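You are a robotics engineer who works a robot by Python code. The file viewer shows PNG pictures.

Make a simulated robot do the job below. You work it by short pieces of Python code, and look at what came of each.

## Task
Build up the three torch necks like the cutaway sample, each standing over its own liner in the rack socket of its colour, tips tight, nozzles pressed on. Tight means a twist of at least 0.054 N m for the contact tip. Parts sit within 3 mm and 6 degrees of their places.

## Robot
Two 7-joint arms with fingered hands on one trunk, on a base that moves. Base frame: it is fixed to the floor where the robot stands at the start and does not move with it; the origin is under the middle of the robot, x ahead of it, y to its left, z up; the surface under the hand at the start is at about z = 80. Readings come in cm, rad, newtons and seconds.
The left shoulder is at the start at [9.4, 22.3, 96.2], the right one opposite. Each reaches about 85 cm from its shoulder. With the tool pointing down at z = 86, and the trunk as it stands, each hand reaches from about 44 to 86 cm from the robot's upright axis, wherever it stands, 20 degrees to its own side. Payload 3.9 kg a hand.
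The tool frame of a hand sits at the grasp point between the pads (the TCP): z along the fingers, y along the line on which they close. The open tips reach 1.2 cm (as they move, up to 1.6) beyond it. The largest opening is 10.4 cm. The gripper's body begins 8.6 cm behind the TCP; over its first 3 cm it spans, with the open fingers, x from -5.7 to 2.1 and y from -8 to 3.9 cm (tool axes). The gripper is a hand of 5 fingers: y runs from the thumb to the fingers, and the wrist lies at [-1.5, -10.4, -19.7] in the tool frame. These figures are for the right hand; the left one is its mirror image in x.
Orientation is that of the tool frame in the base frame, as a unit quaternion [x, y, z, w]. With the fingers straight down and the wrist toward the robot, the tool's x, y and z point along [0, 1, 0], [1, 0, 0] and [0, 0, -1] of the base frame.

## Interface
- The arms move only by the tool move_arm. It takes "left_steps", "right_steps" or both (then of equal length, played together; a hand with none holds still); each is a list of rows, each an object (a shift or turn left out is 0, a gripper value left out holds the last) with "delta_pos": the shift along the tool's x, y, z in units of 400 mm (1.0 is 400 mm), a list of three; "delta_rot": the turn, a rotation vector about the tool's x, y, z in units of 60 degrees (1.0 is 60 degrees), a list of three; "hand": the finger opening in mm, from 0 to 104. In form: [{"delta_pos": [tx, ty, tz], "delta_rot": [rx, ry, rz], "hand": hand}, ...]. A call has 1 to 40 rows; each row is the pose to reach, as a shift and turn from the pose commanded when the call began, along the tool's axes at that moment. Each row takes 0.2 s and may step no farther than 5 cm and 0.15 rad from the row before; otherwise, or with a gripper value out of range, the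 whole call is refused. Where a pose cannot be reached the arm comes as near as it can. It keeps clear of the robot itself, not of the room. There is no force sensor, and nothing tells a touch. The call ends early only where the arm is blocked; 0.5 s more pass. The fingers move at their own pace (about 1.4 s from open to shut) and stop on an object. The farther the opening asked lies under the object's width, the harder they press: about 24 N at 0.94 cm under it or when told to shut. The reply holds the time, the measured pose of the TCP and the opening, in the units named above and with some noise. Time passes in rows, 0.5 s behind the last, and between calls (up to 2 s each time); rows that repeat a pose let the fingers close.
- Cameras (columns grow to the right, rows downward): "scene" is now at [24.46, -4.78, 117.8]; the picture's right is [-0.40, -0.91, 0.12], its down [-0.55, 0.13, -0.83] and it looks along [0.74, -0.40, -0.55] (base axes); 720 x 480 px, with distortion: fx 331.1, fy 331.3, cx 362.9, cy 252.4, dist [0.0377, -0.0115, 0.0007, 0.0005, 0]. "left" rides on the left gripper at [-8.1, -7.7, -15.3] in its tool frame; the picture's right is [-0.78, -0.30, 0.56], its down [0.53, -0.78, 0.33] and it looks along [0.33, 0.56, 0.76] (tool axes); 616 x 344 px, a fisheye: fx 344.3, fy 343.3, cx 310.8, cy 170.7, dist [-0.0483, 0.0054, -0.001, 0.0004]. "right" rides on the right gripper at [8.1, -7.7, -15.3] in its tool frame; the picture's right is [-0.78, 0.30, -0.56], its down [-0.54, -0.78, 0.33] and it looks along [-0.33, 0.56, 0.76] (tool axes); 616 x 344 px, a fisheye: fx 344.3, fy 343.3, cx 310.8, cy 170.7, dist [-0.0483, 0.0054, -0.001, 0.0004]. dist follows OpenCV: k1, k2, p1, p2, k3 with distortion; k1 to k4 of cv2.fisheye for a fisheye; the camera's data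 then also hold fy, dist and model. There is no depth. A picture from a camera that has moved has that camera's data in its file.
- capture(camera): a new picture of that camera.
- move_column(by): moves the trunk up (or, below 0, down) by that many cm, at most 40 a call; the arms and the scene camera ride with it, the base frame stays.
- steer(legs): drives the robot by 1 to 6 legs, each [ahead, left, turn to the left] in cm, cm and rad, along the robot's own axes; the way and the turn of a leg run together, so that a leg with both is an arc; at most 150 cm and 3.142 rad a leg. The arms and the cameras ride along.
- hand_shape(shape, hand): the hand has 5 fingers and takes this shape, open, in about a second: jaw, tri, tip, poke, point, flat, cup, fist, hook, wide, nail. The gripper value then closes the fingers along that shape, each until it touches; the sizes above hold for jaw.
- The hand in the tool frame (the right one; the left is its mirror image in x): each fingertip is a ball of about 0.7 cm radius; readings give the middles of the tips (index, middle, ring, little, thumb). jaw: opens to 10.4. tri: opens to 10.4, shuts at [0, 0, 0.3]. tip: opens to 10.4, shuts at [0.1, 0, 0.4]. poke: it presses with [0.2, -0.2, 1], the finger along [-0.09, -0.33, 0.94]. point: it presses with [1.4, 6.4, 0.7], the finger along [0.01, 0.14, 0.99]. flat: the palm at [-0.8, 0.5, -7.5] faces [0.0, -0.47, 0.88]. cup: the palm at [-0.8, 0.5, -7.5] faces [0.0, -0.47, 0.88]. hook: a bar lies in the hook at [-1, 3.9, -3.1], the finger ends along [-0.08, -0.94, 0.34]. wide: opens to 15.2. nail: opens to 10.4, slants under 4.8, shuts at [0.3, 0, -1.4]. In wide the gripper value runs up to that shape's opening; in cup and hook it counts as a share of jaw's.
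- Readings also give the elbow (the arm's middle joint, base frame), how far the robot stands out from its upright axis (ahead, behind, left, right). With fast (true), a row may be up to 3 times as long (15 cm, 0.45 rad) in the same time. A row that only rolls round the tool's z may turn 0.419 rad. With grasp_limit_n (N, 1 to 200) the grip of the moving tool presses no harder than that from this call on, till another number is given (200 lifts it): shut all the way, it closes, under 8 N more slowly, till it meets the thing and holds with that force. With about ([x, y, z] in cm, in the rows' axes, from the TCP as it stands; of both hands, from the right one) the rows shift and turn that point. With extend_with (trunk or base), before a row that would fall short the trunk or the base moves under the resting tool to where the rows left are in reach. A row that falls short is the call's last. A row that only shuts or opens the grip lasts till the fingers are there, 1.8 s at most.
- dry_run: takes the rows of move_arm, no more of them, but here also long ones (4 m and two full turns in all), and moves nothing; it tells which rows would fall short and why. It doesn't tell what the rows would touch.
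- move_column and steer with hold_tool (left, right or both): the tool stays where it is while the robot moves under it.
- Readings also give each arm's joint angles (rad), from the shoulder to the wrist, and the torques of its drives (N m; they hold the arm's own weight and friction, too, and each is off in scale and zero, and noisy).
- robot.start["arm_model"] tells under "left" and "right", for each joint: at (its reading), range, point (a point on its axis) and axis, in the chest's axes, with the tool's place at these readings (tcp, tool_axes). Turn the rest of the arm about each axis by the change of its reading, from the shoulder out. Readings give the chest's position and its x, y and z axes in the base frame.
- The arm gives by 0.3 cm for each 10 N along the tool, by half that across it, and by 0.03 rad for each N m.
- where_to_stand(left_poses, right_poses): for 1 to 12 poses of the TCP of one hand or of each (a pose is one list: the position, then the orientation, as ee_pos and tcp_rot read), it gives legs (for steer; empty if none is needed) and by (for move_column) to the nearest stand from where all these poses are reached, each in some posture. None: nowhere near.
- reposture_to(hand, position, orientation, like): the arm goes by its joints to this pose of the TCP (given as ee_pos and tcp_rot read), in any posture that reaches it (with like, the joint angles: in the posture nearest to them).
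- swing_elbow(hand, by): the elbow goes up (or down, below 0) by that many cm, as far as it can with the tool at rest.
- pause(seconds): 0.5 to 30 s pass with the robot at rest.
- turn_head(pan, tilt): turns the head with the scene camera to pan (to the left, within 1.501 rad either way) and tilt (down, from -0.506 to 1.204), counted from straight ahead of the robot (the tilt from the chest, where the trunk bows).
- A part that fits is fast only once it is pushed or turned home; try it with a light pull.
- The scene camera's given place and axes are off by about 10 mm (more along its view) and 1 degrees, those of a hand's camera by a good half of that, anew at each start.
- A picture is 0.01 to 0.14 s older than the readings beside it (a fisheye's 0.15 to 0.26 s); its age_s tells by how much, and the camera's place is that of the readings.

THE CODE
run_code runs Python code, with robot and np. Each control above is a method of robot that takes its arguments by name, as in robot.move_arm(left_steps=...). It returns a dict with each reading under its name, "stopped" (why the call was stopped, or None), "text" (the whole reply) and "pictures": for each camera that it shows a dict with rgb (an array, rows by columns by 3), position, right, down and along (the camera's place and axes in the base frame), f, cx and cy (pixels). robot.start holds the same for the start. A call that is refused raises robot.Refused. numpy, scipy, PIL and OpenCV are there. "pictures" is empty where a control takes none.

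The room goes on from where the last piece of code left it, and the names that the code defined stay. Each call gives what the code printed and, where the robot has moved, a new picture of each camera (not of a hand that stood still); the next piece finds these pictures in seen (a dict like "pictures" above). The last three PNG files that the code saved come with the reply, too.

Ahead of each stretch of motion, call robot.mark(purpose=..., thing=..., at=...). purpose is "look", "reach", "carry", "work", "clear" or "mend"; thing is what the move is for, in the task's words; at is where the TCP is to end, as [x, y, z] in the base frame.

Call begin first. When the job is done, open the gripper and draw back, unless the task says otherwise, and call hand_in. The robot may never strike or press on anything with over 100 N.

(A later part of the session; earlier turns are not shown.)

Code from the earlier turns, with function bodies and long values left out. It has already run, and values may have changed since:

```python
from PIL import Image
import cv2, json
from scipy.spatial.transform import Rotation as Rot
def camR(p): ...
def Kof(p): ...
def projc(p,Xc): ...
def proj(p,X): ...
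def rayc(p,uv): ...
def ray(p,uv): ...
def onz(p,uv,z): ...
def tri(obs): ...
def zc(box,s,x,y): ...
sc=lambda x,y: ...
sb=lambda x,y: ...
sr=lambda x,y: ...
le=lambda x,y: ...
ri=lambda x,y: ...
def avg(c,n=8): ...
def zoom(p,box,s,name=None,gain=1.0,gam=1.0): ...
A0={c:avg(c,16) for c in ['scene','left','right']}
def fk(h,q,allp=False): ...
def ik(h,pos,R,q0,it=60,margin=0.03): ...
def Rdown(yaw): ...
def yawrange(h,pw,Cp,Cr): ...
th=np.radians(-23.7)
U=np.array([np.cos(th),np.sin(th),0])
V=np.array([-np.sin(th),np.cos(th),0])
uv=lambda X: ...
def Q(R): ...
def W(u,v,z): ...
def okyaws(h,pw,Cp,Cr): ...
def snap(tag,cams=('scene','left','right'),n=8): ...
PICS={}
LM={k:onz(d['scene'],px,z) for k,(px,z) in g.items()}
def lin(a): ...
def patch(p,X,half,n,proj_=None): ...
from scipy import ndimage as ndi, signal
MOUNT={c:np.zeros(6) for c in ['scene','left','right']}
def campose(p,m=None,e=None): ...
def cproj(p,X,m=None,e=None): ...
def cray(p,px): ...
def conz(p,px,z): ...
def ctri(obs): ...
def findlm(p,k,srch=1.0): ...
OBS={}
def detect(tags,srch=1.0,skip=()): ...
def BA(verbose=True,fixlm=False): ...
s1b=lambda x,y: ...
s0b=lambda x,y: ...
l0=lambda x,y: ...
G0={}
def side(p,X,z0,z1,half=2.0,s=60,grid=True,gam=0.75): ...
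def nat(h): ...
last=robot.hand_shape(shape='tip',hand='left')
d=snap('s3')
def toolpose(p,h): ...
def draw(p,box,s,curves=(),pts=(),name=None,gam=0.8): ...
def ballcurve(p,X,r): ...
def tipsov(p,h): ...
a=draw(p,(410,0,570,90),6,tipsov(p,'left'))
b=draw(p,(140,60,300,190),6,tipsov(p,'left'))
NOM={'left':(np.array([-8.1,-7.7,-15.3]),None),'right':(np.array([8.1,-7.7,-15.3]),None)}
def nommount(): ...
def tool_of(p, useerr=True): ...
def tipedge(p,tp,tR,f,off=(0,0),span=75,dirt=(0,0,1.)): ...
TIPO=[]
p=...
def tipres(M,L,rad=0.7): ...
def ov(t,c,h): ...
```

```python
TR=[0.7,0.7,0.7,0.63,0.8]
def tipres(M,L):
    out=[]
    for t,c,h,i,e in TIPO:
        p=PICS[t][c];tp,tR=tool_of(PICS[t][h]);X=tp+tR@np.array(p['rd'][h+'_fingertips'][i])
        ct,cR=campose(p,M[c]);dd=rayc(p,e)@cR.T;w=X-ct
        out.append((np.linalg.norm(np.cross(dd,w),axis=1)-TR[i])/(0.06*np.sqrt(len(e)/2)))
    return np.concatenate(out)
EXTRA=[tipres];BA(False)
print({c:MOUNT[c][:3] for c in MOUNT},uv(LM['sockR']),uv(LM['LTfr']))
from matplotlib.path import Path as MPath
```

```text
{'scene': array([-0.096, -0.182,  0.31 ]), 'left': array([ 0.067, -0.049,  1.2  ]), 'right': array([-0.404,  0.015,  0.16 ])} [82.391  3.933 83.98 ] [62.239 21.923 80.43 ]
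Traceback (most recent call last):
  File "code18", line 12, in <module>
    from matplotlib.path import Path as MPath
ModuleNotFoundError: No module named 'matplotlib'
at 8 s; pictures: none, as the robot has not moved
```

```python
DIM={'neck':dict(rf=1.45,zf0=2.4,zf1=2.9,rb=0.9,rband=0.93,zb0=5.85,zb1=8.05,rc=1.15,zc0=9.55,zc1=10.05,r3=0.8,z3=10.45,r2=0.66,z2=11.8,r1=0.55,z1=13.1,rh=0.3),
 'liner':dict(rf=0.7,zf=0.8,r=0.225,L=8.4),'seal':dict(ro=1.13,ri=0.8,h=0.35),'ins':dict(ro=0.9,ri=0.68,h=1.4),'dif':dict(ro=0.87,ri=0.6,h=1.2),
 'tip':dict(rs=0.3,zs=0.8,rf=0.7,zf=1.0,r=0.5,h=3.05,rt=0.3,ht=3.2),'noz':dict(ro=1.25,z1=3.3,rt=0.95,h=5.5,ri=0.78)}
def model(kind,D):
    # closed profile, silhouette segments, circles (r,z,side) side: 'a' any, 'n' near arc, 'f' far arc
    g=type('D',(),D)
    if kind=='neck':
        prof=[(0,0),(1.0,0),(1.0,g.zf0),(g.rf,g.zf0),(g.rf,g.zf1),(g.rb,g.zf1),(g.rb,g.zc0),(g.rc,g.zc0),(g.rc,g.zc1),(g.r3,g.zc1),(g.r3,g.z3),(g.r2,g.z3),(g.r2,g.z2),(g.r1,g.z2),(g.r1,g.z1),(0,g.z1)]
        sil=[(g.rb,g.zf1+.1,g.rb,g.zb0-.1,8),(g.rband,g.zb0+.1,g.rband,g.zb1-.1,6),(g.rb,g.zb1+.1,g.rb,g.zc0-.1,4),(g.r2,g.z3+.2,g.r2,g.z2-.2,4),(g.r1,g.z2+.2,g.r1,g.z1-.2,4),(g.rc,g.zc0+.1,g.rc,g.zc1-.1,2),(g.rf,g.zf0+.1,g.rf,g.zf1-.1,2)]
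        cir=[(g.rb,g.zf1,'n'),(g.rband,g.zb0,'n'),(g.rband,g.zb1,'n'),(g.rc-.04,g.zc0,'n'),(g.rc-.04,g.zc1,'f'),(g.rf-.04,g.zf1,'f'),(g.rf-.04,g.zf0,'n'),(g.r1-.04,g.z1,'f')]
    if kind=='stud':
        prof=[(0,0),(g.rb,0),(g.rb,g.zc0),(g.rc,g.zc0),(g.rc,g.zc1),(g.r2,g.zc1),(g.r2,g.z2),(g.r1,g.z2),(g.r1,g.z1),(0,g.z1)]
        sil=[(g.r1,g.z2+.2,g.r1,g.z1-.2,6)];cir=[(g.r1-.04,g.z1,'f')]
    if kind=='liner':
        prof=[(0,0),(g.rf,0),(g.rf,g.zf),(g.r,g.zf),(g.r,g.L),(0,g.L)]
        sil=[(g.r,g.zf+.4,g.r,g.L-.2,24)];cir=[(g.rf-.03,g.zf,'f'),(g.r-.02,g.L,'f')]+([(g.rf-.03,0,'n')] if D.get('free') else [])
    if kind in('seal','ins','dif'):
        prof=[(g.ri,0),(g.ro,0),(g.ro,g.h),(g.ri,g.h)]
        sil=[(g.ro,0.15*g.h,g.ro,0.85*g.h,3)];cir=[(g.ro,g.h,'f'),(g.ro,0,'n')]+([(g.ri,g.h,'n'),(g.ri,0,'f')] if kind=='seal' else [(g.ri,g.h,'a')] if kind=='dif' else [(g.ri,g.h,'n')])
    if kind=='tip':
        prof=[(0,0),(g.rs,0),(g.rs,g.zs),(g.rf,g.zs),(g.rf,g.zf),(g.r,g.zf),(g.r,g.h),(g.rt,g.ht),(0,g.ht)]
        sil=[(g.r,g.zf+.3,g.r,g.h-.1,10)];cir=[(g.r,g.h,'f'),(g.rf,g.zf,'f'),(g.rf,g.zs,'n')]
    if kind=='noz':
        prof=[(g.ri,0),(g.ro,0),(g.ro,g.z1),(g.rt,g.h),(g.ri,g.h)]
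        sil=[(g.ro,0.1,g.ro,g.z1-.1,10),(g.ro,g.z1,g.rt,g.h,7)];cir=[(g.ro,0,'n'),(g.rt,g.h,'f'),(g.ri,g.h,'a')]
    return np.array(prof),sil,cir
def feats(kind,D,cam):
    # cam: camera place in the part's frame. gives points and tangents
    prof,sil,cir=model(kind,D);Pn=[];T=[];az=np.arctan2(cam[1],cam[0]);dist=np.hypot(cam[0],cam[1])
    for r0,z0,r1,z1,n in sil:
        k=(r1-r0)/(z1-z0)
        for sg in(1,-1):
            for f in np.linspace(0,1,n):
                r=r0+(r1-r0)*f;z=z0+(z1-z0)*f
                a=az+sg*np.arccos(np.clip((r+k*(cam[2]-z))/dist,-1,1))
                Pn.append([r*np.cos(a),r*np.sin(a),z]);T.append([k*np.cos(a),k*np.sin(a),1])
    for r,z,sd in cir:
        n=7 if r<0.6 else 11
        an={'n':np.linspace(-1.25,1.25,n),'f':np.pi+np.linspace(-1.35,1.35,n),'a':np.linspace(0,2*np.pi,2*n,endpoint=False)}[sd]
        for a in az+an: Pn.append([r*np.cos(a),r*np.sin(a),z]);T.append([-np.sin(a),np.cos(a),0])
    return np.array(Pn),np.array(T),prof
def visible(Pn,prof,cam):
    g=np.zeros((1500,200),np.uint8);cv2.fillPoly(g,[np.round(prof*100).astype(np.int32)],1)
    g=cv2.erode(np.hstack([g[:,::-1],g]),np.ones((9,9),np.uint8))[:,200:]
    dd=cam-Pn;dd/=np.linalg.norm(dd,axis=1)[:,None];s=np.arange(0.12,8,0.05)
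    X=Pn[:,None]+dd[:,None]*s[None,:,None];r=np.round(np.hypot(X[...,0],X[...,1])*100).astype(int);z=np.round(X[...,2]*100).astype(int)
    ok=(r<200)&(z>=0)&(z<1500);return ~(ok&(g[np.clip(z,0,1499),np.clip(r,0,199)]>0)).any(1)
def poseR(x): return Rot.from_rotvec([x[3],x[4],0]).as_matrix()
def segdist(o,dd,A,B,tmax):
    # distance of rays (o,dd), up to tmax, from segment AB
    s=np.linspace(0,1,12)[:,None]*(B-A)+A;w=s-o;t=dd@w.T;t=np.minimum(np.maximum(t,0),tmax[:,None])
    return np.linalg.norm(w[None]-t[...,None]*dd[:,None],axis=2).min(1)
def findedges(p,px,nr,rng):
    im=p['rgb'].astype(np.float32);s=np.arange(-rng-1,rng+1.01,0.1)
    tg=np.c_[-nr[:,1],nr[:,0]];v=0
    for k in(-0.6,0,0.6):
        q=(px[:,None]+nr[:,None]*s[None,:,None]+k*tg[:,None]).astype(np.float32);v=v+cv2.remap(im,q[...,0],q[...,1],cv2.INTER_CUBIC)/3
    gr=ndi.gaussian_filter1d(v,3.5,axis=1,order=1,mode='nearest')*10;m=gr.mean(2,keepdims=True)
    gm=np.sqrt(m[...,0]**2+3*((gr-m)**2).sum(2))
    pk=np.zeros_like(gm,bool);pk[:,1:-1]=(gm[:,1:-1]>gm[:,:-2])&(gm[:,1:-1]>=gm[:,2:]);pk&=abs(s)<=rng
    scv=gm*pk*np.exp(-0.5*(s/(0.7*rng))**2);i=scv.argmax(1);st=gm[np.arange(len(i)),i]*pk[np.arange(len(i)),i]
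    H,Wd=im.shape[:2];st[(px[:,0]<3)|(px[:,1]<3)|(px[:,0]>Wd-4)|(px[:,1]>H-4)]=0
    return px+nr*s[i][:,None],st
def fit(kind,views,x0,sig=(1,1,1,.2,.2),free=(),rngs=(3,2,1.5,1.2),D=None,zmin=-9,zmax=99,minst=5,frames=None,occ=None,prior=None,show=None,S_=7):
    # x: place of the part's bottom middle and its tilt, in the base frame or in frames[i]=(t,R)
    D=dict(D or DIM[kind]);x0=np.array(x0,float);xp=x0.copy() if prior is None else np.array(prior,float);x=np.r_[x0,[D[k] for k in free]];d0=x[5:].copy();sig=np.array(sig,float)
    cams=[]
    for i,p in enumerate(views):
        t,R=campose(p)
        if frames: ft,fR=frames[i];t=fR.T@(t-ft);R=fR.T@R
        cams.append((t,R))
    def pp(x,i,vis=False):
        DD=dict(D,**dict(zip(free,x[5:])));t,R=cams[i];Ro=poseR(x);cl=Ro.T@(t-x[:3]);Pn,T,prof=feats(kind,DD,cl);Xw=Pn@Ro.T+x[:3]
        a=projc(views[i],(Xw-t)@R)
        if not vis: return a
        b=projc(views[i],(Xw+0.01*T@Ro.T-t)@R);tg=b-a;tg/=np.linalg.norm(tg,axis=1)[:,None]+1e-12
        ok=visible(Pn,prof,cl)&(Pn[:,2]>=zmin)&(Pn[:,2]<=zmax)
        if occ and occ[i]:
            Xb=Xw if not frames else Xw@frames[i][1].T+frames[i][0];ct=campose(views[i])[0];dd=Xb-ct;L=np.linalg.norm(dd,axis=1);dd/=L[:,None]
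            for A,B,r in occ[i]: ok&=segdist(ct,dd,A,B,L+1.0)>r
        return a,np.c_[-tg[:,1],tg[:,0]],ok
    for rng in rngs:
        M=[]
        for i,p in enumerate(views):
            a,nr,ok=pp(x,i,True);e,st=findedges(p,a,nr,rng);M.append((e,nr,ok&(st>minst),np.clip(st/15,0.3,1),ok))
        def res(x,split=False):
            o=[(((pp(x,i)-e)*nr).sum(1)*w)[ok]/0.3 for i,(e,nr,ok,w,_) in enumerate(M)]
            if split: return o
            return np.concatenate(o)
        w=np.ones(len(res(x)))
        for it in range(6):
            r=res(x);J=np.stack([(res(x+1e-4*np.eye(len(x))[k])-r)/1e-4 for k in range(len(x))],1)
            w=1/(1+(r/(1.5*max(1,rng/1.5)))**2)
            Pm=np.diag(1/np.r_[sig,[0.2]*len(free)]**2);H=J.T@(J*w[:,None])+Pm
            x=x-np.linalg.solve(H,J.T@(w*r)+Pm@(x-np.r_[xp,d0]))
    o=res(x,True);sd=np.sqrt(np.diag(np.linalg.inv(H)))
    info=dict(x=x[:5],D=dict(D,**{k:round(float(v),3) for k,v in zip(free,x[5:])}),sd=sd[:5],n=[len(a) for a in o],med=[round(float(np.median(abs(a))*0.3),2) if len(a) else None for a in o])
    ims=[]
    for i,p in enumerate(views):
        a=pp(x,i);e,nr,ok,w,vis=M[i];lo=a.min(0)-8;hi=a.max(0)+8;c=(lo+hi)/2;hs=max((hi-lo).max()/2,16);s=460/(2*hs)
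        im=draw(p,(c[0]-hs,c[1]-hs,c[0]+hs,c[1]+hs),s,pts=[(e[ok],(255,255,0)),(a[vis],(255,0,255))]);ims.append(cv2.resize(im,(460,460)))
    info['ims']=ims
    return info
def sheet(ims,name,cols=3):
    ims=list(ims)
    while len(ims)%cols: ims.append(np.zeros_like(ims[0]))
    Image.fromarray(np.vstack([np.hstack(ims[i:i+cols]) for i in range(0,len(ims),cols)])).save(name)
d=PICS['s1'];ZT=80.35
for k,o in {'neckR':[(d['scene'],s1b(105,70)),(A0['scene'],s0b(148,103)),(A0['left'],l0(72,294))],'neckY':[(d['scene'],s1b(487,73)),(A0['scene'],s0b(571,152)),(A0['left'],l0(288,194))],
'neckB':[(d['scene'],s1b(865,76)),(A0['scene'],s0b(984,204)),(A0['left'],l0(542,87))],'linR':[(d['scene'],s1b(645,787)),(A0['scene'],s0b(734,815)),(A0['left'],l0(645,700))],
'linB':[(d['scene'],s1b(200,787)),(A0['scene'],s0b(250,766))]}.items():
    G0[k]=ctri(o)[0];print(k,uv(G0[k]))
G0['linY']=2*G0['linB']-G0['linR']
r=fit('neck',[d['scene'],A0['scene'],A0['left']],[*G0['neckB'][:2],ZT,0,0],sig=(1,1,.001,.001,.001),free=[k for k in DIM['neck'] if k not in('rh','r3','z3','z2')],rngs=(2,1.5,1.2));print(r['x'],r['D'],r['med']);ims=r['ims']
r=fit('liner',[d['scene'],A0['scene'],A0['left']],[*G0['linR'][:2],ZT,0,0],sig=(1,1,.001,.001,.001),free=['rf','zf','r','L'],rngs=(2,1.5,1.2));print(r['x'],r['D'],r['med']);sheet(ims+r['ims'],'a.png')
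```

```text
neckR [81.303 39.444 93.389]
neckY [81.304 32.456 93.441]
neckB [81.303 25.443 93.444]
linR [68.365 25.523 88.601]
linB [68.363 32.532 88.572]
[84.84  -9.355 80.35   0.    -0.   ] {'rf': 1.49, 'zf0': 2.342, 'zf1': 2.922, 'rb': 0.918, 'rband': 0.964, 'zb0': 5.76, 'zb1': 8.022, 'rc': 1.169, 'zc0': 9.354, 'zc1': 9.977, 'r3': 0.8, 'z3': 10.45, 'r2': 0.68, 'z2': 11.8, 'r1': 0.573, 'z1': 12.881, 'rh': 0.3} [0.11, 0.1, 0.29]
[72.845 -4.119 80.35  -0.    -0.   ] {'rf': 0.661, 'zf': 0.929, 'r': 0.239, 'L': 8.362} [0.1, 0.1, 0.2]
at 8 s; pictures: a.png
```

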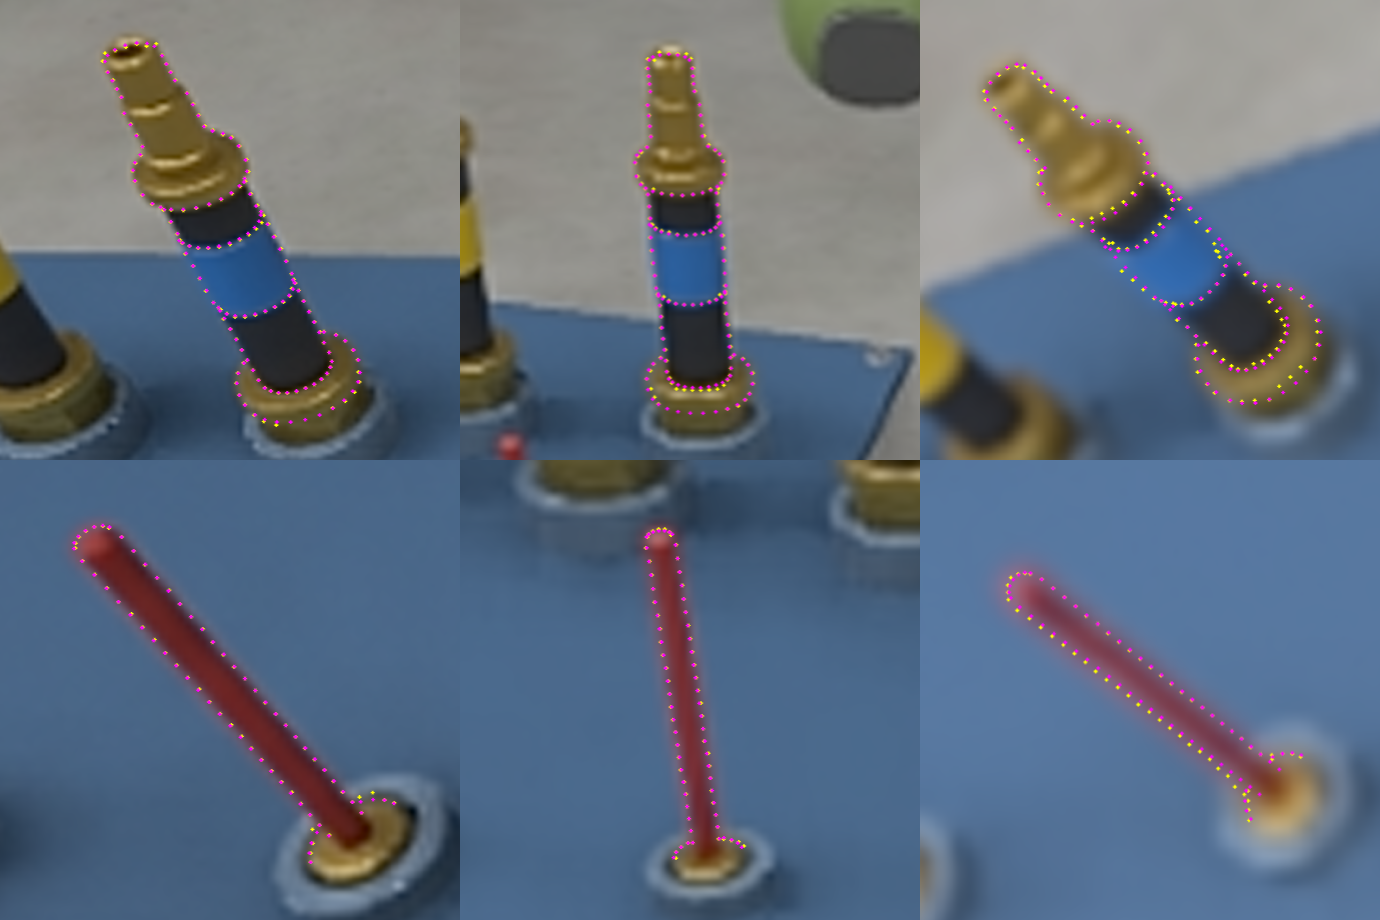

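```python
DIM['neck'].update(rf=1.48,zf0=2.35,zf1=2.9,rb=0.91,rband=0.95,zb0=5.78,zb1=8.02,rc=1.16,zc0=9.4,zc1=10.0,z3=10.4,r2=0.67,z2=11.75,r1=0.56,z1=13.0)
DIM['liner'].update(rf=0.68,zf=0.85,r=0.23,L=8.36)
POS={}
def views_for(X,tags,cams=('scene','left','right')):
    out=[]
    for t in tags:
        for c in cams:
            if c not in PICS[t]: continue
            p=PICS[t][c];tt,R=campose(p)
            if ((X-tt)@R)[2]<3: continue
            px=cproj(p,X)[0]
            if 8<px[0]<p['rgb'].shape[1]-8 and 8<px[1]<p['rgb'].shape[0]-8: out.append(p)
    return out
fix=(1,1,.001,.001,.001)
sv=[PICS[t]['scene'] for t in('s0','s1','s3')]
for k in['neckB','neckY','neckR','linR','linB','linY']:
    r=fit('neck' if k[0]=='n' else 'liner',sv,[*G0[k][:2],ZT,0,0],sig=(1,1,.001,.05,.05));POS[k]=r['x'][:3];print(k,uv(POS[k]),r['x'][3:],r['med'])
r1=lambda x,y:np.array(zc((60,55),5,x,y));ims=[]
pr=PICS['s1']['right']
for k,px,z in[('dif0',r1(274,706),81.5),('dif1',r1(436,873),81.5),('dif2',r1(698,944),81.5),('noz0',r1(363,475),85.85),('noz1',r1(683,290),85.85),('noz2',r1(730,708),85.85),('tip0',r1(435,398),83.45),('tip1',r1(648,543),83.45),('tip2',r1(863,684),83.45)]:
    X=conz(pr,px,z);kind=k[:3]
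    vs=[pr,PICS['s3']['scene']]+([PICS['s1']['scene']] if k[3]!='2' else [])+([PICS['s1']['left']] if k in('noz0','noz1','tip0') else [])
    r=fit(kind,vs,[*X[:2],ZT,0,0],sig=fix,free=[a for a in DIM[kind] if a not in('rs','rt','ht') or kind=='noz'],rngs=(2.5,2,1.5,1.2));POS[k]=r['x'][:3];print(k,uv(POS[k]),r['D'],r['med'])
    if k[3]=='1': ims+=r['ims'][:3]
sheet(ims,'a.png');ims=[]
for k,px,z in[('ins0',(408,369.5),81.7),('ins1',(446,373.5),81.7),('ins2',(501,379),81.7),('seal0',None,0),('seal1',None,0),('seal2',None,0)]:
    kind=k[:-1];X=conz(PICS['s1']['scene'],px,z) if px else LM[k]
    r=fit(kind,[PICS['s1']['scene'],A0['left'],A0['right'],A0['scene'],PICS['s3']['scene']],[*X[:2],ZT if px else X[2]-0.2,0,0],sig=fix if px else (1,1,1,.001,.001),free=list(DIM[kind]),rngs=(2,1.5,1.2));POS[k]=r['x'][:3];print(k,uv(POS[k]),r['D'],r['med'])
    if k[-1]=='1': ims+=r['ims'][:3]
sheet(ims,'b.png')
```

```text
neckB [81.48 25.55 80.35] [ 0.002 -0.012] [0.1, 0.2, 0.1]
neckY [81.485 32.583 80.35 ] [ 0.004 -0.013] [0.1, 0.2, 0.11]
neckR [81.467 39.591 80.35 ] [ 0.005 -0.012] [0.1, 0.19, 0.1]
linR [68.403 25.538 80.35 ] [ 0.001 -0.008] [0.1, 0.09, 0.09]
linB [68.428 32.577 80.35 ] [ 0.003 -0.009] [0.1, 0.1, 0.1]
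linY [68.424 39.632 80.35 ] [ 0.011 -0.016] [0.1, 0.11, 0.1]
Traceback (most recent call last):
  File "code20", line 24, in <module>
    r=fit(kind,vs,[*X[:2],ZT,0,0],sig=fix,free=[a for a in DIM[kind] if a not in('rs','rt','ht') or kind=='noz'],rngs=(2.5,2,1.5,1.2));POS[k]=r['x'][:3];print(k,uv(POS[k]),r['D'],r['med'])
  File "code19", line 93, in fit
    r=res(x);J=np.stack([(res(x+1e-4*np.eye(len(x))[k])-r)/1e-4 for k in range(len(x))],1)
  File "code19", line 88, in res
    o=[(((pp(x,i)-e)*nr).sum(1)*w)[ok]/0.3 for i,(e,nr,ok,w,_) in enumerate(M)]
          ~~~~~~~^~
ValueError: operands could not be broadcast together with shapes (42,2) (50,2)
at 8 s; pictures: none, as the robot has not moved
```

```python
def feats(kind,D,cam):
    prof,sil,cir=model(kind,D);Pn=[];T=[];az=np.arctan2(cam[1],cam[0]);dist=np.hypot(cam[0],cam[1])
    for r0,z0,r1,z1,n in sil:
        k=(r1-r0)/(z1-z0)
        for sg in(1,-1):
            f=np.linspace(0,1,n);r=r0+(r1-r0)*f;z=z0+(z1-z0)*f
            a=az+sg*np.arccos(np.clip((r+k*(cam[2]-z))/dist,-1,1))
            Pn.append(np.c_[r*np.cos(a),r*np.sin(a),z]);T.append(np.c_[k*np.cos(a),k*np.sin(a),np.ones(n)])
    for r,z,sd in cir:
        n=11
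        a=az+{'n':np.linspace(-1.25,1.25,n),'f':np.pi+np.linspace(-1.35,1.35,n),'a':np.linspace(0,2*np.pi,2*n,endpoint=False)}[sd]
        Pn.append(np.c_[r*np.cos(a),r*np.sin(a),z+0*a]);T.append(np.c_[-np.sin(a),np.cos(a),0*a])
    return np.vstack(Pn),np.vstack(T),prof
ims=[]
for k,px,z in[('dif0',r1(274,706),81.5),('dif1',r1(436,873),81.5),('dif2',r1(698,944),81.5),('noz0',r1(363,475),85.85),('noz1',r1(683,290),85.85),('noz2',r1(730,708),85.85),('tip0',r1(435,398),83.45),('tip1',r1(648,543),83.45),('tip2',r1(863,684),83.45)]:
    X=conz(pr,px,z);kind=k[:3]
    vs=[pr,PICS['s3']['scene']]+([PICS['s1']['scene']] if k[3]!='2' else [])+([PICS['s1']['left']] if k in('noz0','noz1','tip0') else [])
    r=fit(kind,vs,[*X[:2],ZT,0,0],sig=fix,free=[a for a in DIM[kind] if a not in('rs','rt','ht') or kind=='noz'],rngs=(2.5,2,1.5,1.2));POS[k]=r['x'][:3];print(k,uv(POS[k]),r['D'],r['med'])
    if k[3]=='1': ims+=r['ims'][:3]
sheet(ims,'a.png');ims=[]
for k,px,z in[('ins0',(408,369.5),81.7),('ins1',(446,373.5),81.7),('ins2',(501,379),81.7),('seal0',None,0),('seal1',None,0),('seal2',None,0)]:
    kind=k[:-1];X=conz(PICS['s1']['scene'],px,z) if px else LM[k]
    r=fit(kind,[PICS['s1']['scene'],A0['left'],A0['right'],A0['scene'],PICS['s3']['scene']],[*X[:2],ZT if px else X[2]-0.2,0,0],sig=fix if px else (1,1,1,.001,.001),free=list(DIM[kind]),rngs=(2,1.5,1.2));POS[k]=r['x'][:3];print(k,uv(POS[k]),r['D'],r['med'])
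    if k[-1]=='1': ims+=r['ims'][:3]
sheet(ims,'b.png')
```

```text
dif0 [ 65.422 -26.291  80.35 ] {'ro': 0.823, 'ri': 0.6, 'h': 1.223} [0.3, 0.18, 0.2]
dif1 [ 64.102 -32.171  80.35 ] {'ro': 0.819, 'ri': 0.607, 'h': 1.206} [0.3, 0.11, 0.2]
dif2 [ 66.1   -39.221  80.35 ] {'ro': 0.821, 'ri': 0.577, 'h': 1.226} [0.32, 0.19]
noz0 [ 70.371 -25.509  80.35 ] {'ro': 1.264, 'z1': 3.045, 'rt': 1.015, 'h': 5.493, 'ri': 0.766} [0.1, 0.11, 0.18, 0.2]
noz1 [ 80.036 -29.716  80.35 ] {'ro': 1.257, 'z1': 3.227, 'rt': 0.985, 'h': 5.516, 'ri': 0.776} [0.13, 0.11, 0.12, 0.19]
noz2 [ 70.598 -36.452  80.35 ] {'ro': 1.258, 'z1': 3.053, 'rt': 1.004, 'h': 5.533, 'ri': 0.767} [0.1, 0.1]
tip0 [ 74.311 -25.656  80.35 ] {'rs': 0.3, 'zs': 1.181, 'rf': 0.717, 'zf': 1.147, 'r': 0.489, 'h': 3.156, 'rt': 0.3, 'ht': 3.2} [0.19, 0.19, 0.12, 0.19]
tip1 [ 74.317 -32.69   80.35 ] {'rs': 0.3, 'zs': 0.966, 'rf': 0.657, 'zf': 1.334, 'r': 0.493, 'h': 3.148, 'rt': 0.3, 'ht': 3.2} [0.24, 0.12, 0.13]
tip2 [ 74.35  -39.761  80.35 ] {'rs': 0.3, 'zs': 0.895, 'rf': 0.667, 'zf': 1.368, 'r': 0.476, 'h': 3.098, 'rt': 0.3, 'ht': 3.2} [0.26, 0.2]
ins0 [64.786 -2.818 80.35 ] {'ro': 0.958, 'ri': 0.736, 'h': 1.36} [0.2, 0.28, 0.28, 0.21, 0.09]
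ins1 [64.442 -6.664 80.35 ] {'ro': 0.969, 'ri': 0.73, 'h': 1.293} [0.17, 0.21, 0.25, 0.26, 0.1]
ins2 [ 63.864 -12.292  80.35 ] {'ro': 0.954, 'ri': 0.734, 'h': 1.38} [0.11, 0.21, 0.21, 0.2, 0.1]
seal0 [64.327 13.484 81.503] {'ro': 1.192, 'ri': 0.662, 'h': 0.09} [0.17, 0.3, 0.28, 0.25, 0.12]
seal1 [64.306  8.059 81.529] {'ro': 1.185, 'ri': 0.669, 'h': 0.122} [0.13, 0.27, 0.2, 0.25, 0.13]
seal2 [64.304  2.629 81.564] {'ro': 1.195, 'ri': 0.657, 'h': 0.074} [0.12, 0.15, 0.22, 0.28, 0.2]
at 8 s; pictures: a.png, b.png
```

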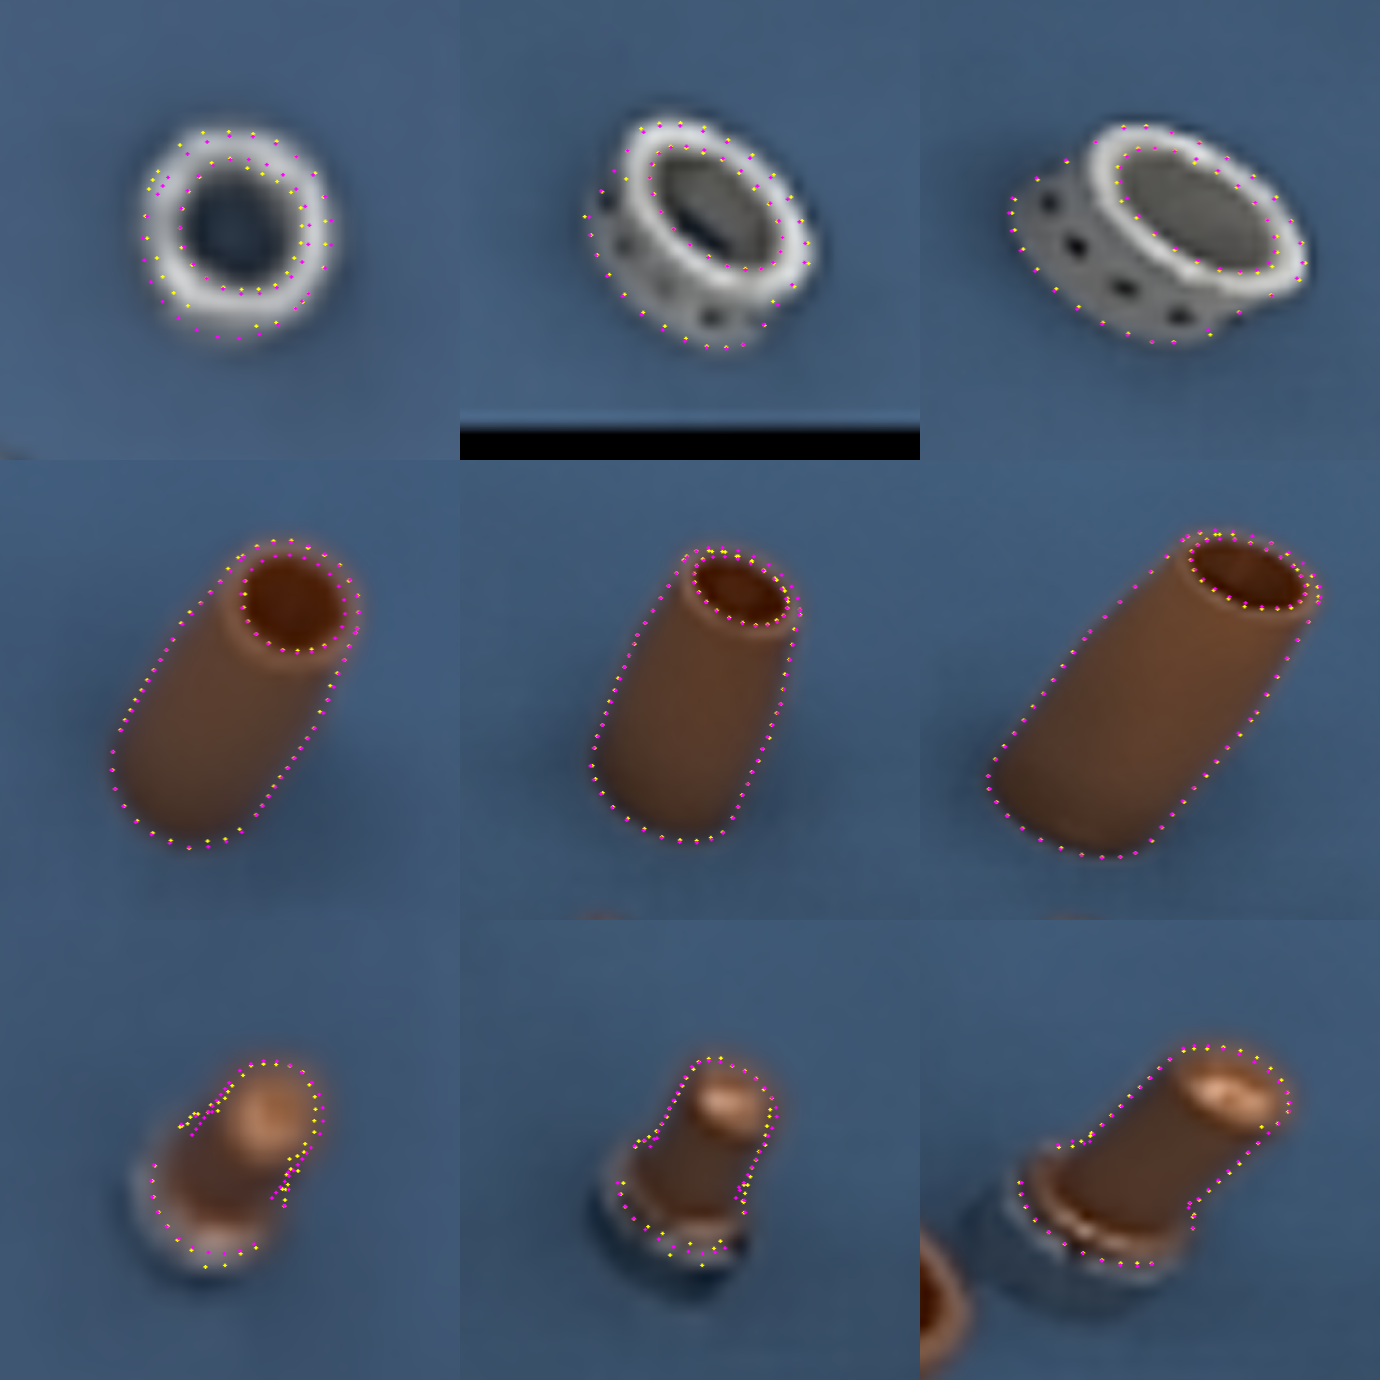

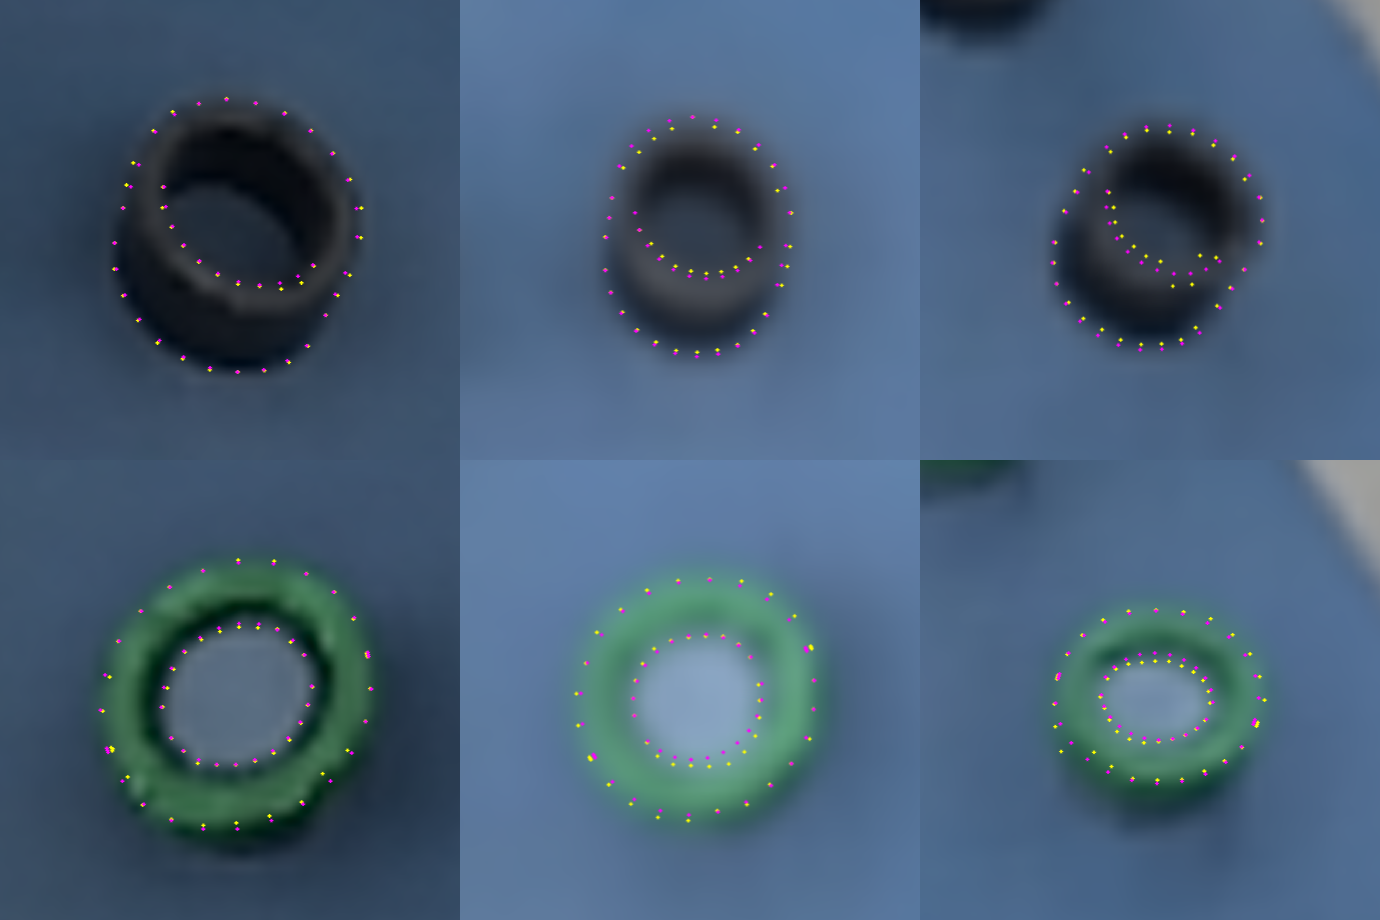

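```python
from scipy.interpolate import PchipInterpolator
from scipy.spatial.transform import Slerp
DIM['dif'].update(ro=0.82,ri=0.6,h=1.21);DIM['noz'].update(ro=1.26,z1=3.1,rt=1.0,h=5.51,ri=0.77);DIM['ins'].update(ro=0.96,ri=0.73,h=1.35);DIM['tip'].update(zs=0.95,rf=0.68,zf=1.2,r=0.49,h=3.13,ht=3.3)
CMD={}
for h in('left','right'):
    tp,tR=tool_of(PICS['s3'][h],False);CMD[h]=(tp,tR)
def RY(psi): return Rdown(th+np.radians(psi))
def path(h,vias,vmax=4.0,acc=1.3,vend=0.3,wmax=0.13,start=None):
    # vias: (pos,R,hand or None); gives the poses of the rows
    p0,R0=start or CMD[h];Ps=[np.array(p0,float)]+[np.array(v[0],float) for v in vias];Rs=[R0]+[v[1] for v in vias]
    seg=[max(np.linalg.norm(Ps[i+1]-Ps[i]),Rot.from_matrix(Rs[i+1]@Rs[i].T).magnitude()*vmax/wmax,1e-3) for i in range(len(vias))]
    s=np.r_[0,np.cumsum(seg)];f=PchipInterpolator(s,np.array(Ps));sl=Slerp(s,Rot.from_matrix(Rs))
    ss=np.linspace(0,s[-1],600);Pd=f(ss);k=np.maximum(np.linalg.norm(np.gradient(Pd,ss,axis=0),axis=1),1)
    v=np.minimum(vmax/k,np.minimum(np.sqrt(0.3**2+2*acc*ss),np.sqrt(vend**2+2*acc*0.6*(s[-1]-ss))))
    t=np.r_[0,np.cumsum(np.diff(ss)/(0.5*(v[1:]+v[:-1])))];n=max(1,int(np.ceil(t[-1])));sr_=np.interp(np.arange(1,n+1)/n*t[-1],t,ss);sr_[-1]=s[-1]
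    out=[]
    for q in sr_:
        i=min(np.searchsorted(s,q-1e-9)-1,len(vias)-1);out.append((f(q),sl(q).as_matrix(),vias[max(i,0)][2]))
    return out
def rows(h,poses):
    p0,R0=CMD[h];out=[]
    for p,R,g in poses:
        r={'delta_pos':(R0.T@(p-p0)/40).tolist(),'delta_rot':(Rot.from_matrix(R0.T@R).as_rotvec()/np.radians(60)).tolist()}
        if g is not None: r['hand']=float(g)
        out.append(r)
    return out
def play(left=None,right=None,quiet=False,**kw):
    global last
    n=max(len(a) for a in(left,right) if a);A={}
    for h,a in(('left',left),('right',right)):
        if a: A[h]=list(a)+[(a[-1][0],a[-1][1],None)]*(n-len(a))
    last=robot.move_arm(**{h+'_steps':rows(h,a) for h,a in A.items()},**kw)
    for h,a in A.items():
        CMD[h]=(np.array(a[-1][0]),a[-1][1])
        if not quiet:
            e=np.array(last[h+'_ee_pos'])-CMD[h][0];er=Rot.from_matrix(Rot.from_quat(last[h+'_tcp_rot']).as_matrix()@CMD[h][1].T).as_rotvec()
            print(h,'n',n,'t',last['time_s'],'at',uv(np.array(last[h+'_ee_pos'])).round(2),'err',uv(e).round(2),uv(er).round(3),'w',last[h+'_width'],'tips',last[h+'_fingertips'][0],last[h+'_fingertips'][4],'q',np.round(last[h+'_joint angles'],2),'chest',last['chest position'][2])
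    if last['stopped']: print('STOPPED',last['stopped'])
    return last
def dry(h,poses): print(robot.dry_run(**{h+'_steps':rows(h,poses)})['text'])
Z=np.array([0,0,1.])
def at(X,z): return np.r_[X[:2],z]
RL=RY(-20)
pl=path('left',[(W(70,20,106),RY(-10),32),(at(POS['linY'],94),RL,32)]);print(len(pl));dry('left',pl)
dry('left',pl+[(at(POS['linY'],87),RL,None),(at(POS['linY'],96),RL,None),(at(LM['sockY'],96),RL,None),(at(LM['sockY'],87),RL,None),(at(LM['sockY'],107),RL,None),(at(POS['neckR'],93),RL,None),(at(POS['seal2'],82),RL,None)])
```

```text
16
every row is in reach
left fingertips at the last pose, as now bent (base frame): [[82.7, 5.0, 93.9], [78.9, 10.0, 98.4], [79.7, 11.3, 99.2], [80.4, 12.4, 99.7], [74.3, 13.1, 94.0]]
every row is in reach
left fingertips at the last pose, as now bent (base frame): [[64.0, -27.2, 81.8], [60.2, -22.2, 86.4], [61.1, -20.9, 87.2], [61.8, -19.9, 87.7], [55.6, -19.1, 82.0]]
at 8 s; pictures: scene
```

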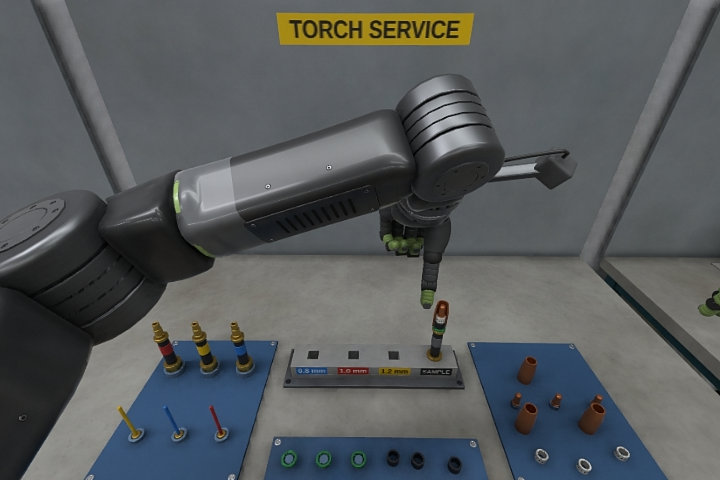

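```python
robot.mark(purpose='reach',thing='yellow liner',at=at(POS['linY'],87).tolist())
pl=path('left',[(W(70,20,105),RY(-10),24),(at(POS['linY'],92.5),RL,24)])
play(left=pl)
d=snap('a1',('scene','left'))
detect(['a1'],0.6);print(OBS[('a1','left')].keys(),OBS[('a1','scene')].keys())
tp,tR=tool_of(d['left'],False);print(uv(tp-CMD['left'][0]),uv(Rot.from_matrix(tR@CMD['left'][1].T).as_rotvec()))
draw(d['left'],(200,120,500,344),4,ov('a1','left','left')[0]+[(cproj(d['left'],[at(POS['linY'],80.35),at(POS['linY'],88.7)]),(0,255,255))],name='a.png')
```

```text
left n 17 t 11.4 at [68.25 39.68 92.49] err [-0.18  0.05 -0.01] [-0.001 -0.001  0.   ] w 2.34 tips [-0.08, 1.94, 0.4] [0.01, -2.03, 0.43] q [ 1.31  1.5  -1.29  1.98  1.44 -0.9   0.16] chest 114.49
dict_keys(['LTfr', 'MTbl', 'seal0']) dict_keys(['LTbr', 'MTbl', 'MTbr', 'RTbl', 'sockB', 'sockR', 'sockY', 'seal0', 'seal1', 'seal2'])
[-0.173  0.191  0.016] [-0.003 -0.    -0.001]
at 11 s; pictures: scene, left, a.png
```

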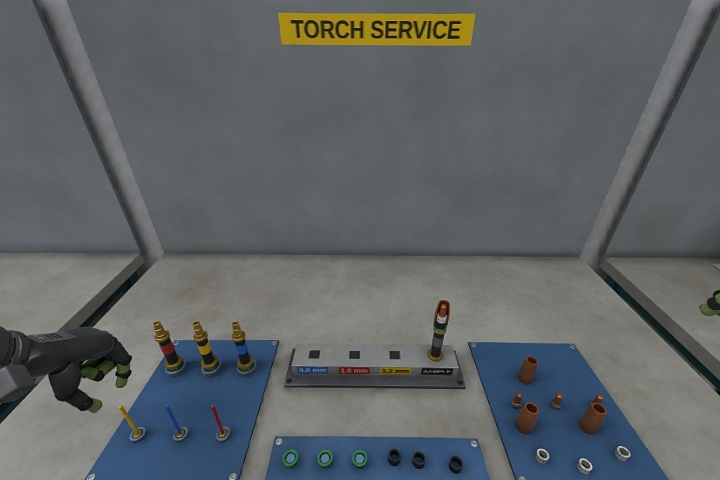

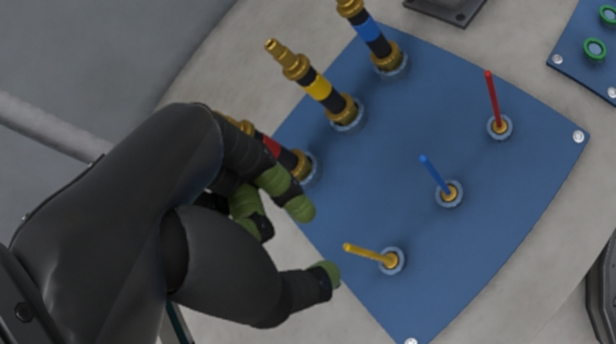

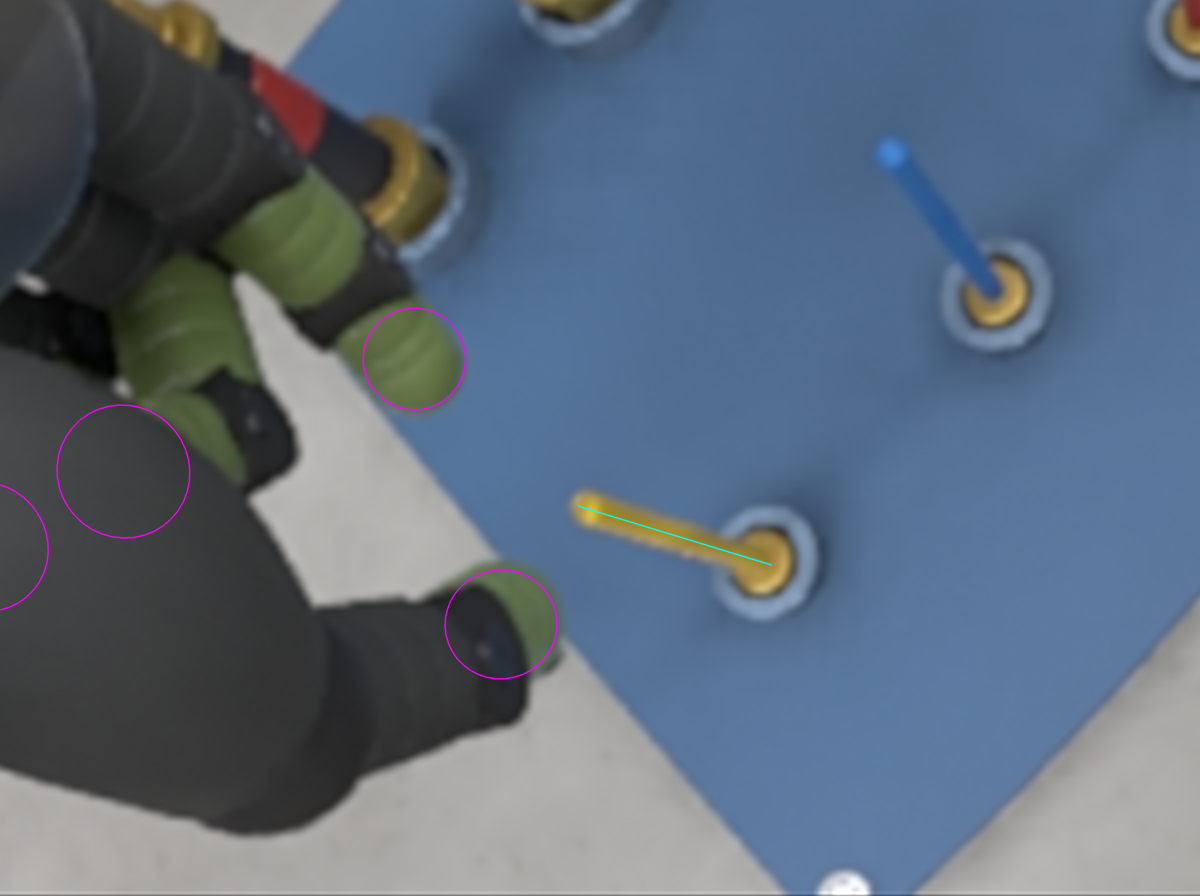

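```python
nommount()
p=PICS['a1']['left'];tp,tR=tool_of(p)
for i in(0,4):
    e=tipedge(p,tp,tR,p['rd']['left_fingertips'][i],dirt=(0,-0.6 if i==0 else 0.6,0.8))
    if len(e)>=3: TIPO.append(('a1','left','left',i,e))
LM['RKfl']=conz(PICS['s1']['scene'],(258.5,272.5),80.5);LM['RKfr']=conz(PICS['s1']['scene'],(501.5,275),80.5);LM['RKbr']=conz(PICS['s1']['left'],zc((275,130),6,1178,170),80.5)
for k in 'RBY': LM['hold'+k]=at(POS['lin'+k],81.15)
def findlm(p,k,srch=1.0):
    st=0.04; half=srch+1.7; n=int(round(2*half/st))+1
    im,G,_=patch(p,LM[k],half,n,cproj)
    s=np.arange(-40,41)*st;a,b=np.meshgrid(s,s);r=np.hypot(a,b)
    tot=im.sum(2)+20;cmin,qmin=0.06,0.6
    if k.startswith('sock'):
        f=-im.mean(2);m=np.maximum(abs(a),abs(b));pos=(m<0.98)&(m>0.6);neg=(m>1.02)&(m<1.4);cmin,qmin=40,0.85
    elif k.startswith('seal'):
        f=(im[...,1]-im[...,2])/tot;pos=(r>0.75)&(r<1.1);neg=((r>1.15)&(r<1.4))|(r<0.6)
    elif k.startswith('RK'):
        f=-im.mean(2);pos=(r<0.45);neg=(r>0.5)&(r<0.72);cmin,qmin=12,0.7
    elif k.startswith('hold'):
        f=im[...,2];pos=(r>0.78)&(r<1.12);neg=((r>1.2)&(r<1.45))|((r<0.72)&(r>0.5));cmin,qmin=20,0.7
    else:
        f=(im[...,0]-im[...,2])/tot;pos=(r<0.5);neg=(r>0.52)&(r<0.78)
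    T=pos/pos.sum()-neg/neg.sum();msk=(pos|neg)
    c=signal.fftconvolve(f,T[::-1,::-1],'valid')
    i,j=np.unravel_index(c.argmax(),c.shape)
    if i in(0,c.shape[0]-1) or j in(0,c.shape[1]-1): return None
    di=0.5*(c[i-1,j]-c[i+1,j])/(c[i-1,j]-2*c[i,j]+c[i+1,j]);dj=0.5*(c[i,j-1]-c[i,j+1])/(c[i,j-1]-2*c[i,j]+c[i,j+1])
    w=f[i:i+81,j:j+81];q=np.corrcoef(w[msk],T[msk])[0,1]
    if (im[i:i+81,j:j+81].sum(2)[msk]<1).any(): return None
    X=G[i+40,j+40]-V*dj*st-U*di*st
    if c[i,j]<cmin or q<qmin: return None
    return cproj(p,X)[0],q,c[i,j]
detect(PICS,0.5);BA()
print({k:uv(LM[k]).round(2).tolist() for k in LM if k[:2] in('RK','ho')},{k:sum(k in o for o in OBS.values()) for k in LM})
ims=[]
for k in['linY','linB','linR']:
    r=fit('liner',[PICS['a1']['left'],PICS['s1']['scene'],A0['scene'],PICS['s3']['scene']],[*POS[k][:2],ZT,0,0],sig=(1,1,.001,.05,.05),free=['L','r'],zmin=1);POS[k]=r['x'][:3];print(k,uv(POS[k]),r['x'][3:],r['med'],r['D']);ims+=r['ims'][:1]
for k in['neckB','neckY']:
    r=fit('neck',[PICS['a1']['left'],PICS['s1']['scene'],A0['scene'],PICS['s3']['scene']],[*POS[k][:2],ZT,0,0],sig=(1,1,.001,.05,.05),free=[k for k in DIM['neck'] if k not in('rh','r3','z3','z2')]);POS[k]=r['x'][:3];print(k,uv(POS[k]),r['x'][3:],r['med'],r['D']);ims+=r['ims'][:1]
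sheet(ims,'a.png')
```

```text
mount [  8.113  -7.637 -15.257] [0.097 0.061 0.085] 9
s0 scene n 16 rms 0.09 err [-0.06 -0.04 -0.02] [1.7 0.5 0.2] []
s0 left n 13 rms 0.18 err [-0.06 -0.1   0.03] [-0.7 -0.5 -0.5] []
s0 right n 12 rms 0.14 err [-0.05 -0.08  0.05] [-0.4 -1.6  0.3] []
s1 scene n 18 rms 0.13 err [ 0.03 -0.07 -0.08] [ 1.5 -0.  -0.1] []
s1 left n 9 rms 0.07 err [0.01 0.03 0.01] [ 1.1 -0.3  0.2] []
s1 right n 8 rms 0.06 err [-0.03 -0.03 -0.01] [-0.9  2.1 -1.1] []
s2 scene n 13 rms 0.08 err [-0.02  0.   -0.  ] [0.6 0.4 0.3] []
s2 left n 9 rms 0.07 err [-0.01  0.06  0.  ] [1.3 0.7 0.1] []
s2 right n 8 rms 0.06 err [ 0.   -0.01  0.01] [ 0.1 -0.3 -0.2] []
s3 scene n 13 rms 0.08 err [-0.01  0.   -0.01] [0.6 0.3 0.3] []
s3 left n 9 rms 0.05 err [0.   0.03 0.  ] [ 1.1 -0.   0.2] []
s3 right n 8 rms 0.07 err [-0.   -0.01  0.  ] [-0.5  0.3  0.1] []
a1 scene n 12 rms 0.08 err [ 0.    0.01 -0.  ] [0.5 0.4 0.2] []
a1 left n 4 rms 0.07 err [ 0.03 -0.03  0.02] [-1.1 -1.1  0.6] []
scene [-0.039 -0.176  0.297] [-0.26   0.254 -0.344] sd [0.057 0.053 0.041]
left [ 0.091 -0.094  1.191] [-0.135 -0.089 -0.076] sd [0.045 0.042 0.057]
right [-0.412  0.028  0.175] [-0.342  0.559  0.099] sd [0.055 0.06  0.073]
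base [-0.054 -0.071 -0.   ]
LTfr [62.197 21.926 80.416] [0.073 0.053 0.079]
RTfl [ 62.198 -22.09   80.414] [0.061 0.058 0.08 ]
sockB [82.37  11.985 83.983] [0.081 0.05  0.086]
sockR [82.37   3.949 83.985] [0.076 0.047 0.085]
sockY [82.379 -4.069 83.979] [0.072 0.049 0.084]
seal0 [64.291 13.447 81.395] [0.07  0.048 0.083]
seal1 [64.309  8.043 81.388] [0.067 0.046 0.085]
seal2 [64.314  2.623 81.391] [0.063 0.046 0.085]
{'RKfl': [78.7, 16.57, 80.69], 'RKfr': [78.79, -16.74, 80.64], 'RKbr': [86.08, -16.85, 80.5], 'holdR': [68.4, 25.54, 81.15], 'holdB': [68.43, 32.58, 81.15], 'holdY': [68.42, 39.63, 81.15]} {'LTfr': 5, 'LTbr': 4, 'LTbl': 1, 'MTfl': 4, 'MTbl': 8, 'MTbr': 13, 'MTfr': 9, 'RTfl': 9, 'RTbl': 10, 'RTbr': 9, 'sockB': 9, 'sockR': 10, 'sockY': 13, 'seal0': 8, 'seal1': 7, 'seal2': 7, 'RTfr': 4, 'LTfl': 2, 'RKfl': 7, 'RKfr': 13, 'RKbr': 0, 'holdR': 0, 'holdB': 0, 'holdY': 0}
linY [68.252 39.51  80.35 ] [0.005 0.002] [0.29, 0.1, 0.11, 0.1] {'rf': 0.68, 'zf': 0.85, 'r': 0.238, 'L': 8.429}
linB [68.302 32.513 80.35 ] [-0.001  0.003] [0.1, 0.1, 0.1, 0.1] {'rf': 0.68, 'zf': 0.85, 'r': 0.227, 'L': 8.377}
linR [68.319 25.513 80.35 ] [ 0.    -0.001] [0.11, 0.01, 0.1, 0.01] {'rf': 0.68, 'zf': 0.85, 'r': 0.233, 'L': 8.367}
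neckB [81.297 25.481 80.35 ] [0. 0.] [0.2, 0.11, 0.17, 0.1] {'rf': 1.496, 'zf0': 2.849, 'zf1': 3.043, 'rb': 0.917, 'rband': 0.955, 'zb0': 5.845, 'zb1': 8.114, 'rc': 1.168, 'zc0': 9.428, 'zc1': 10.051, 'r3': 0.8, 'z3': 10.4, 'r2': 0.691, 'z2': 11.75, 'r1': 0.595, 'z1': 12.943, 'rh': 0.3}
neckY [81.288 32.484 80.35 ] [ 0.    -0.001] [0.3, 0.1, 0.2, 0.1] {'rf': 1.503, 'zf0': 2.869, 'zf1': 3.057, 'rb': 0.916, 'rband': 0.963, 'zb0': 5.858, 'zb1': 8.144, 'rc': 1.17, 'zc0': 9.45, 'zc1': 10.065, 'r3': 0.8, 'z3': 10.4, 'r2': 0.672, 'z2': 11.75, 'r1': 0.579, 'z1': 12.934, 'rh': 0.3}
at 11 s; pictures: a.png
```

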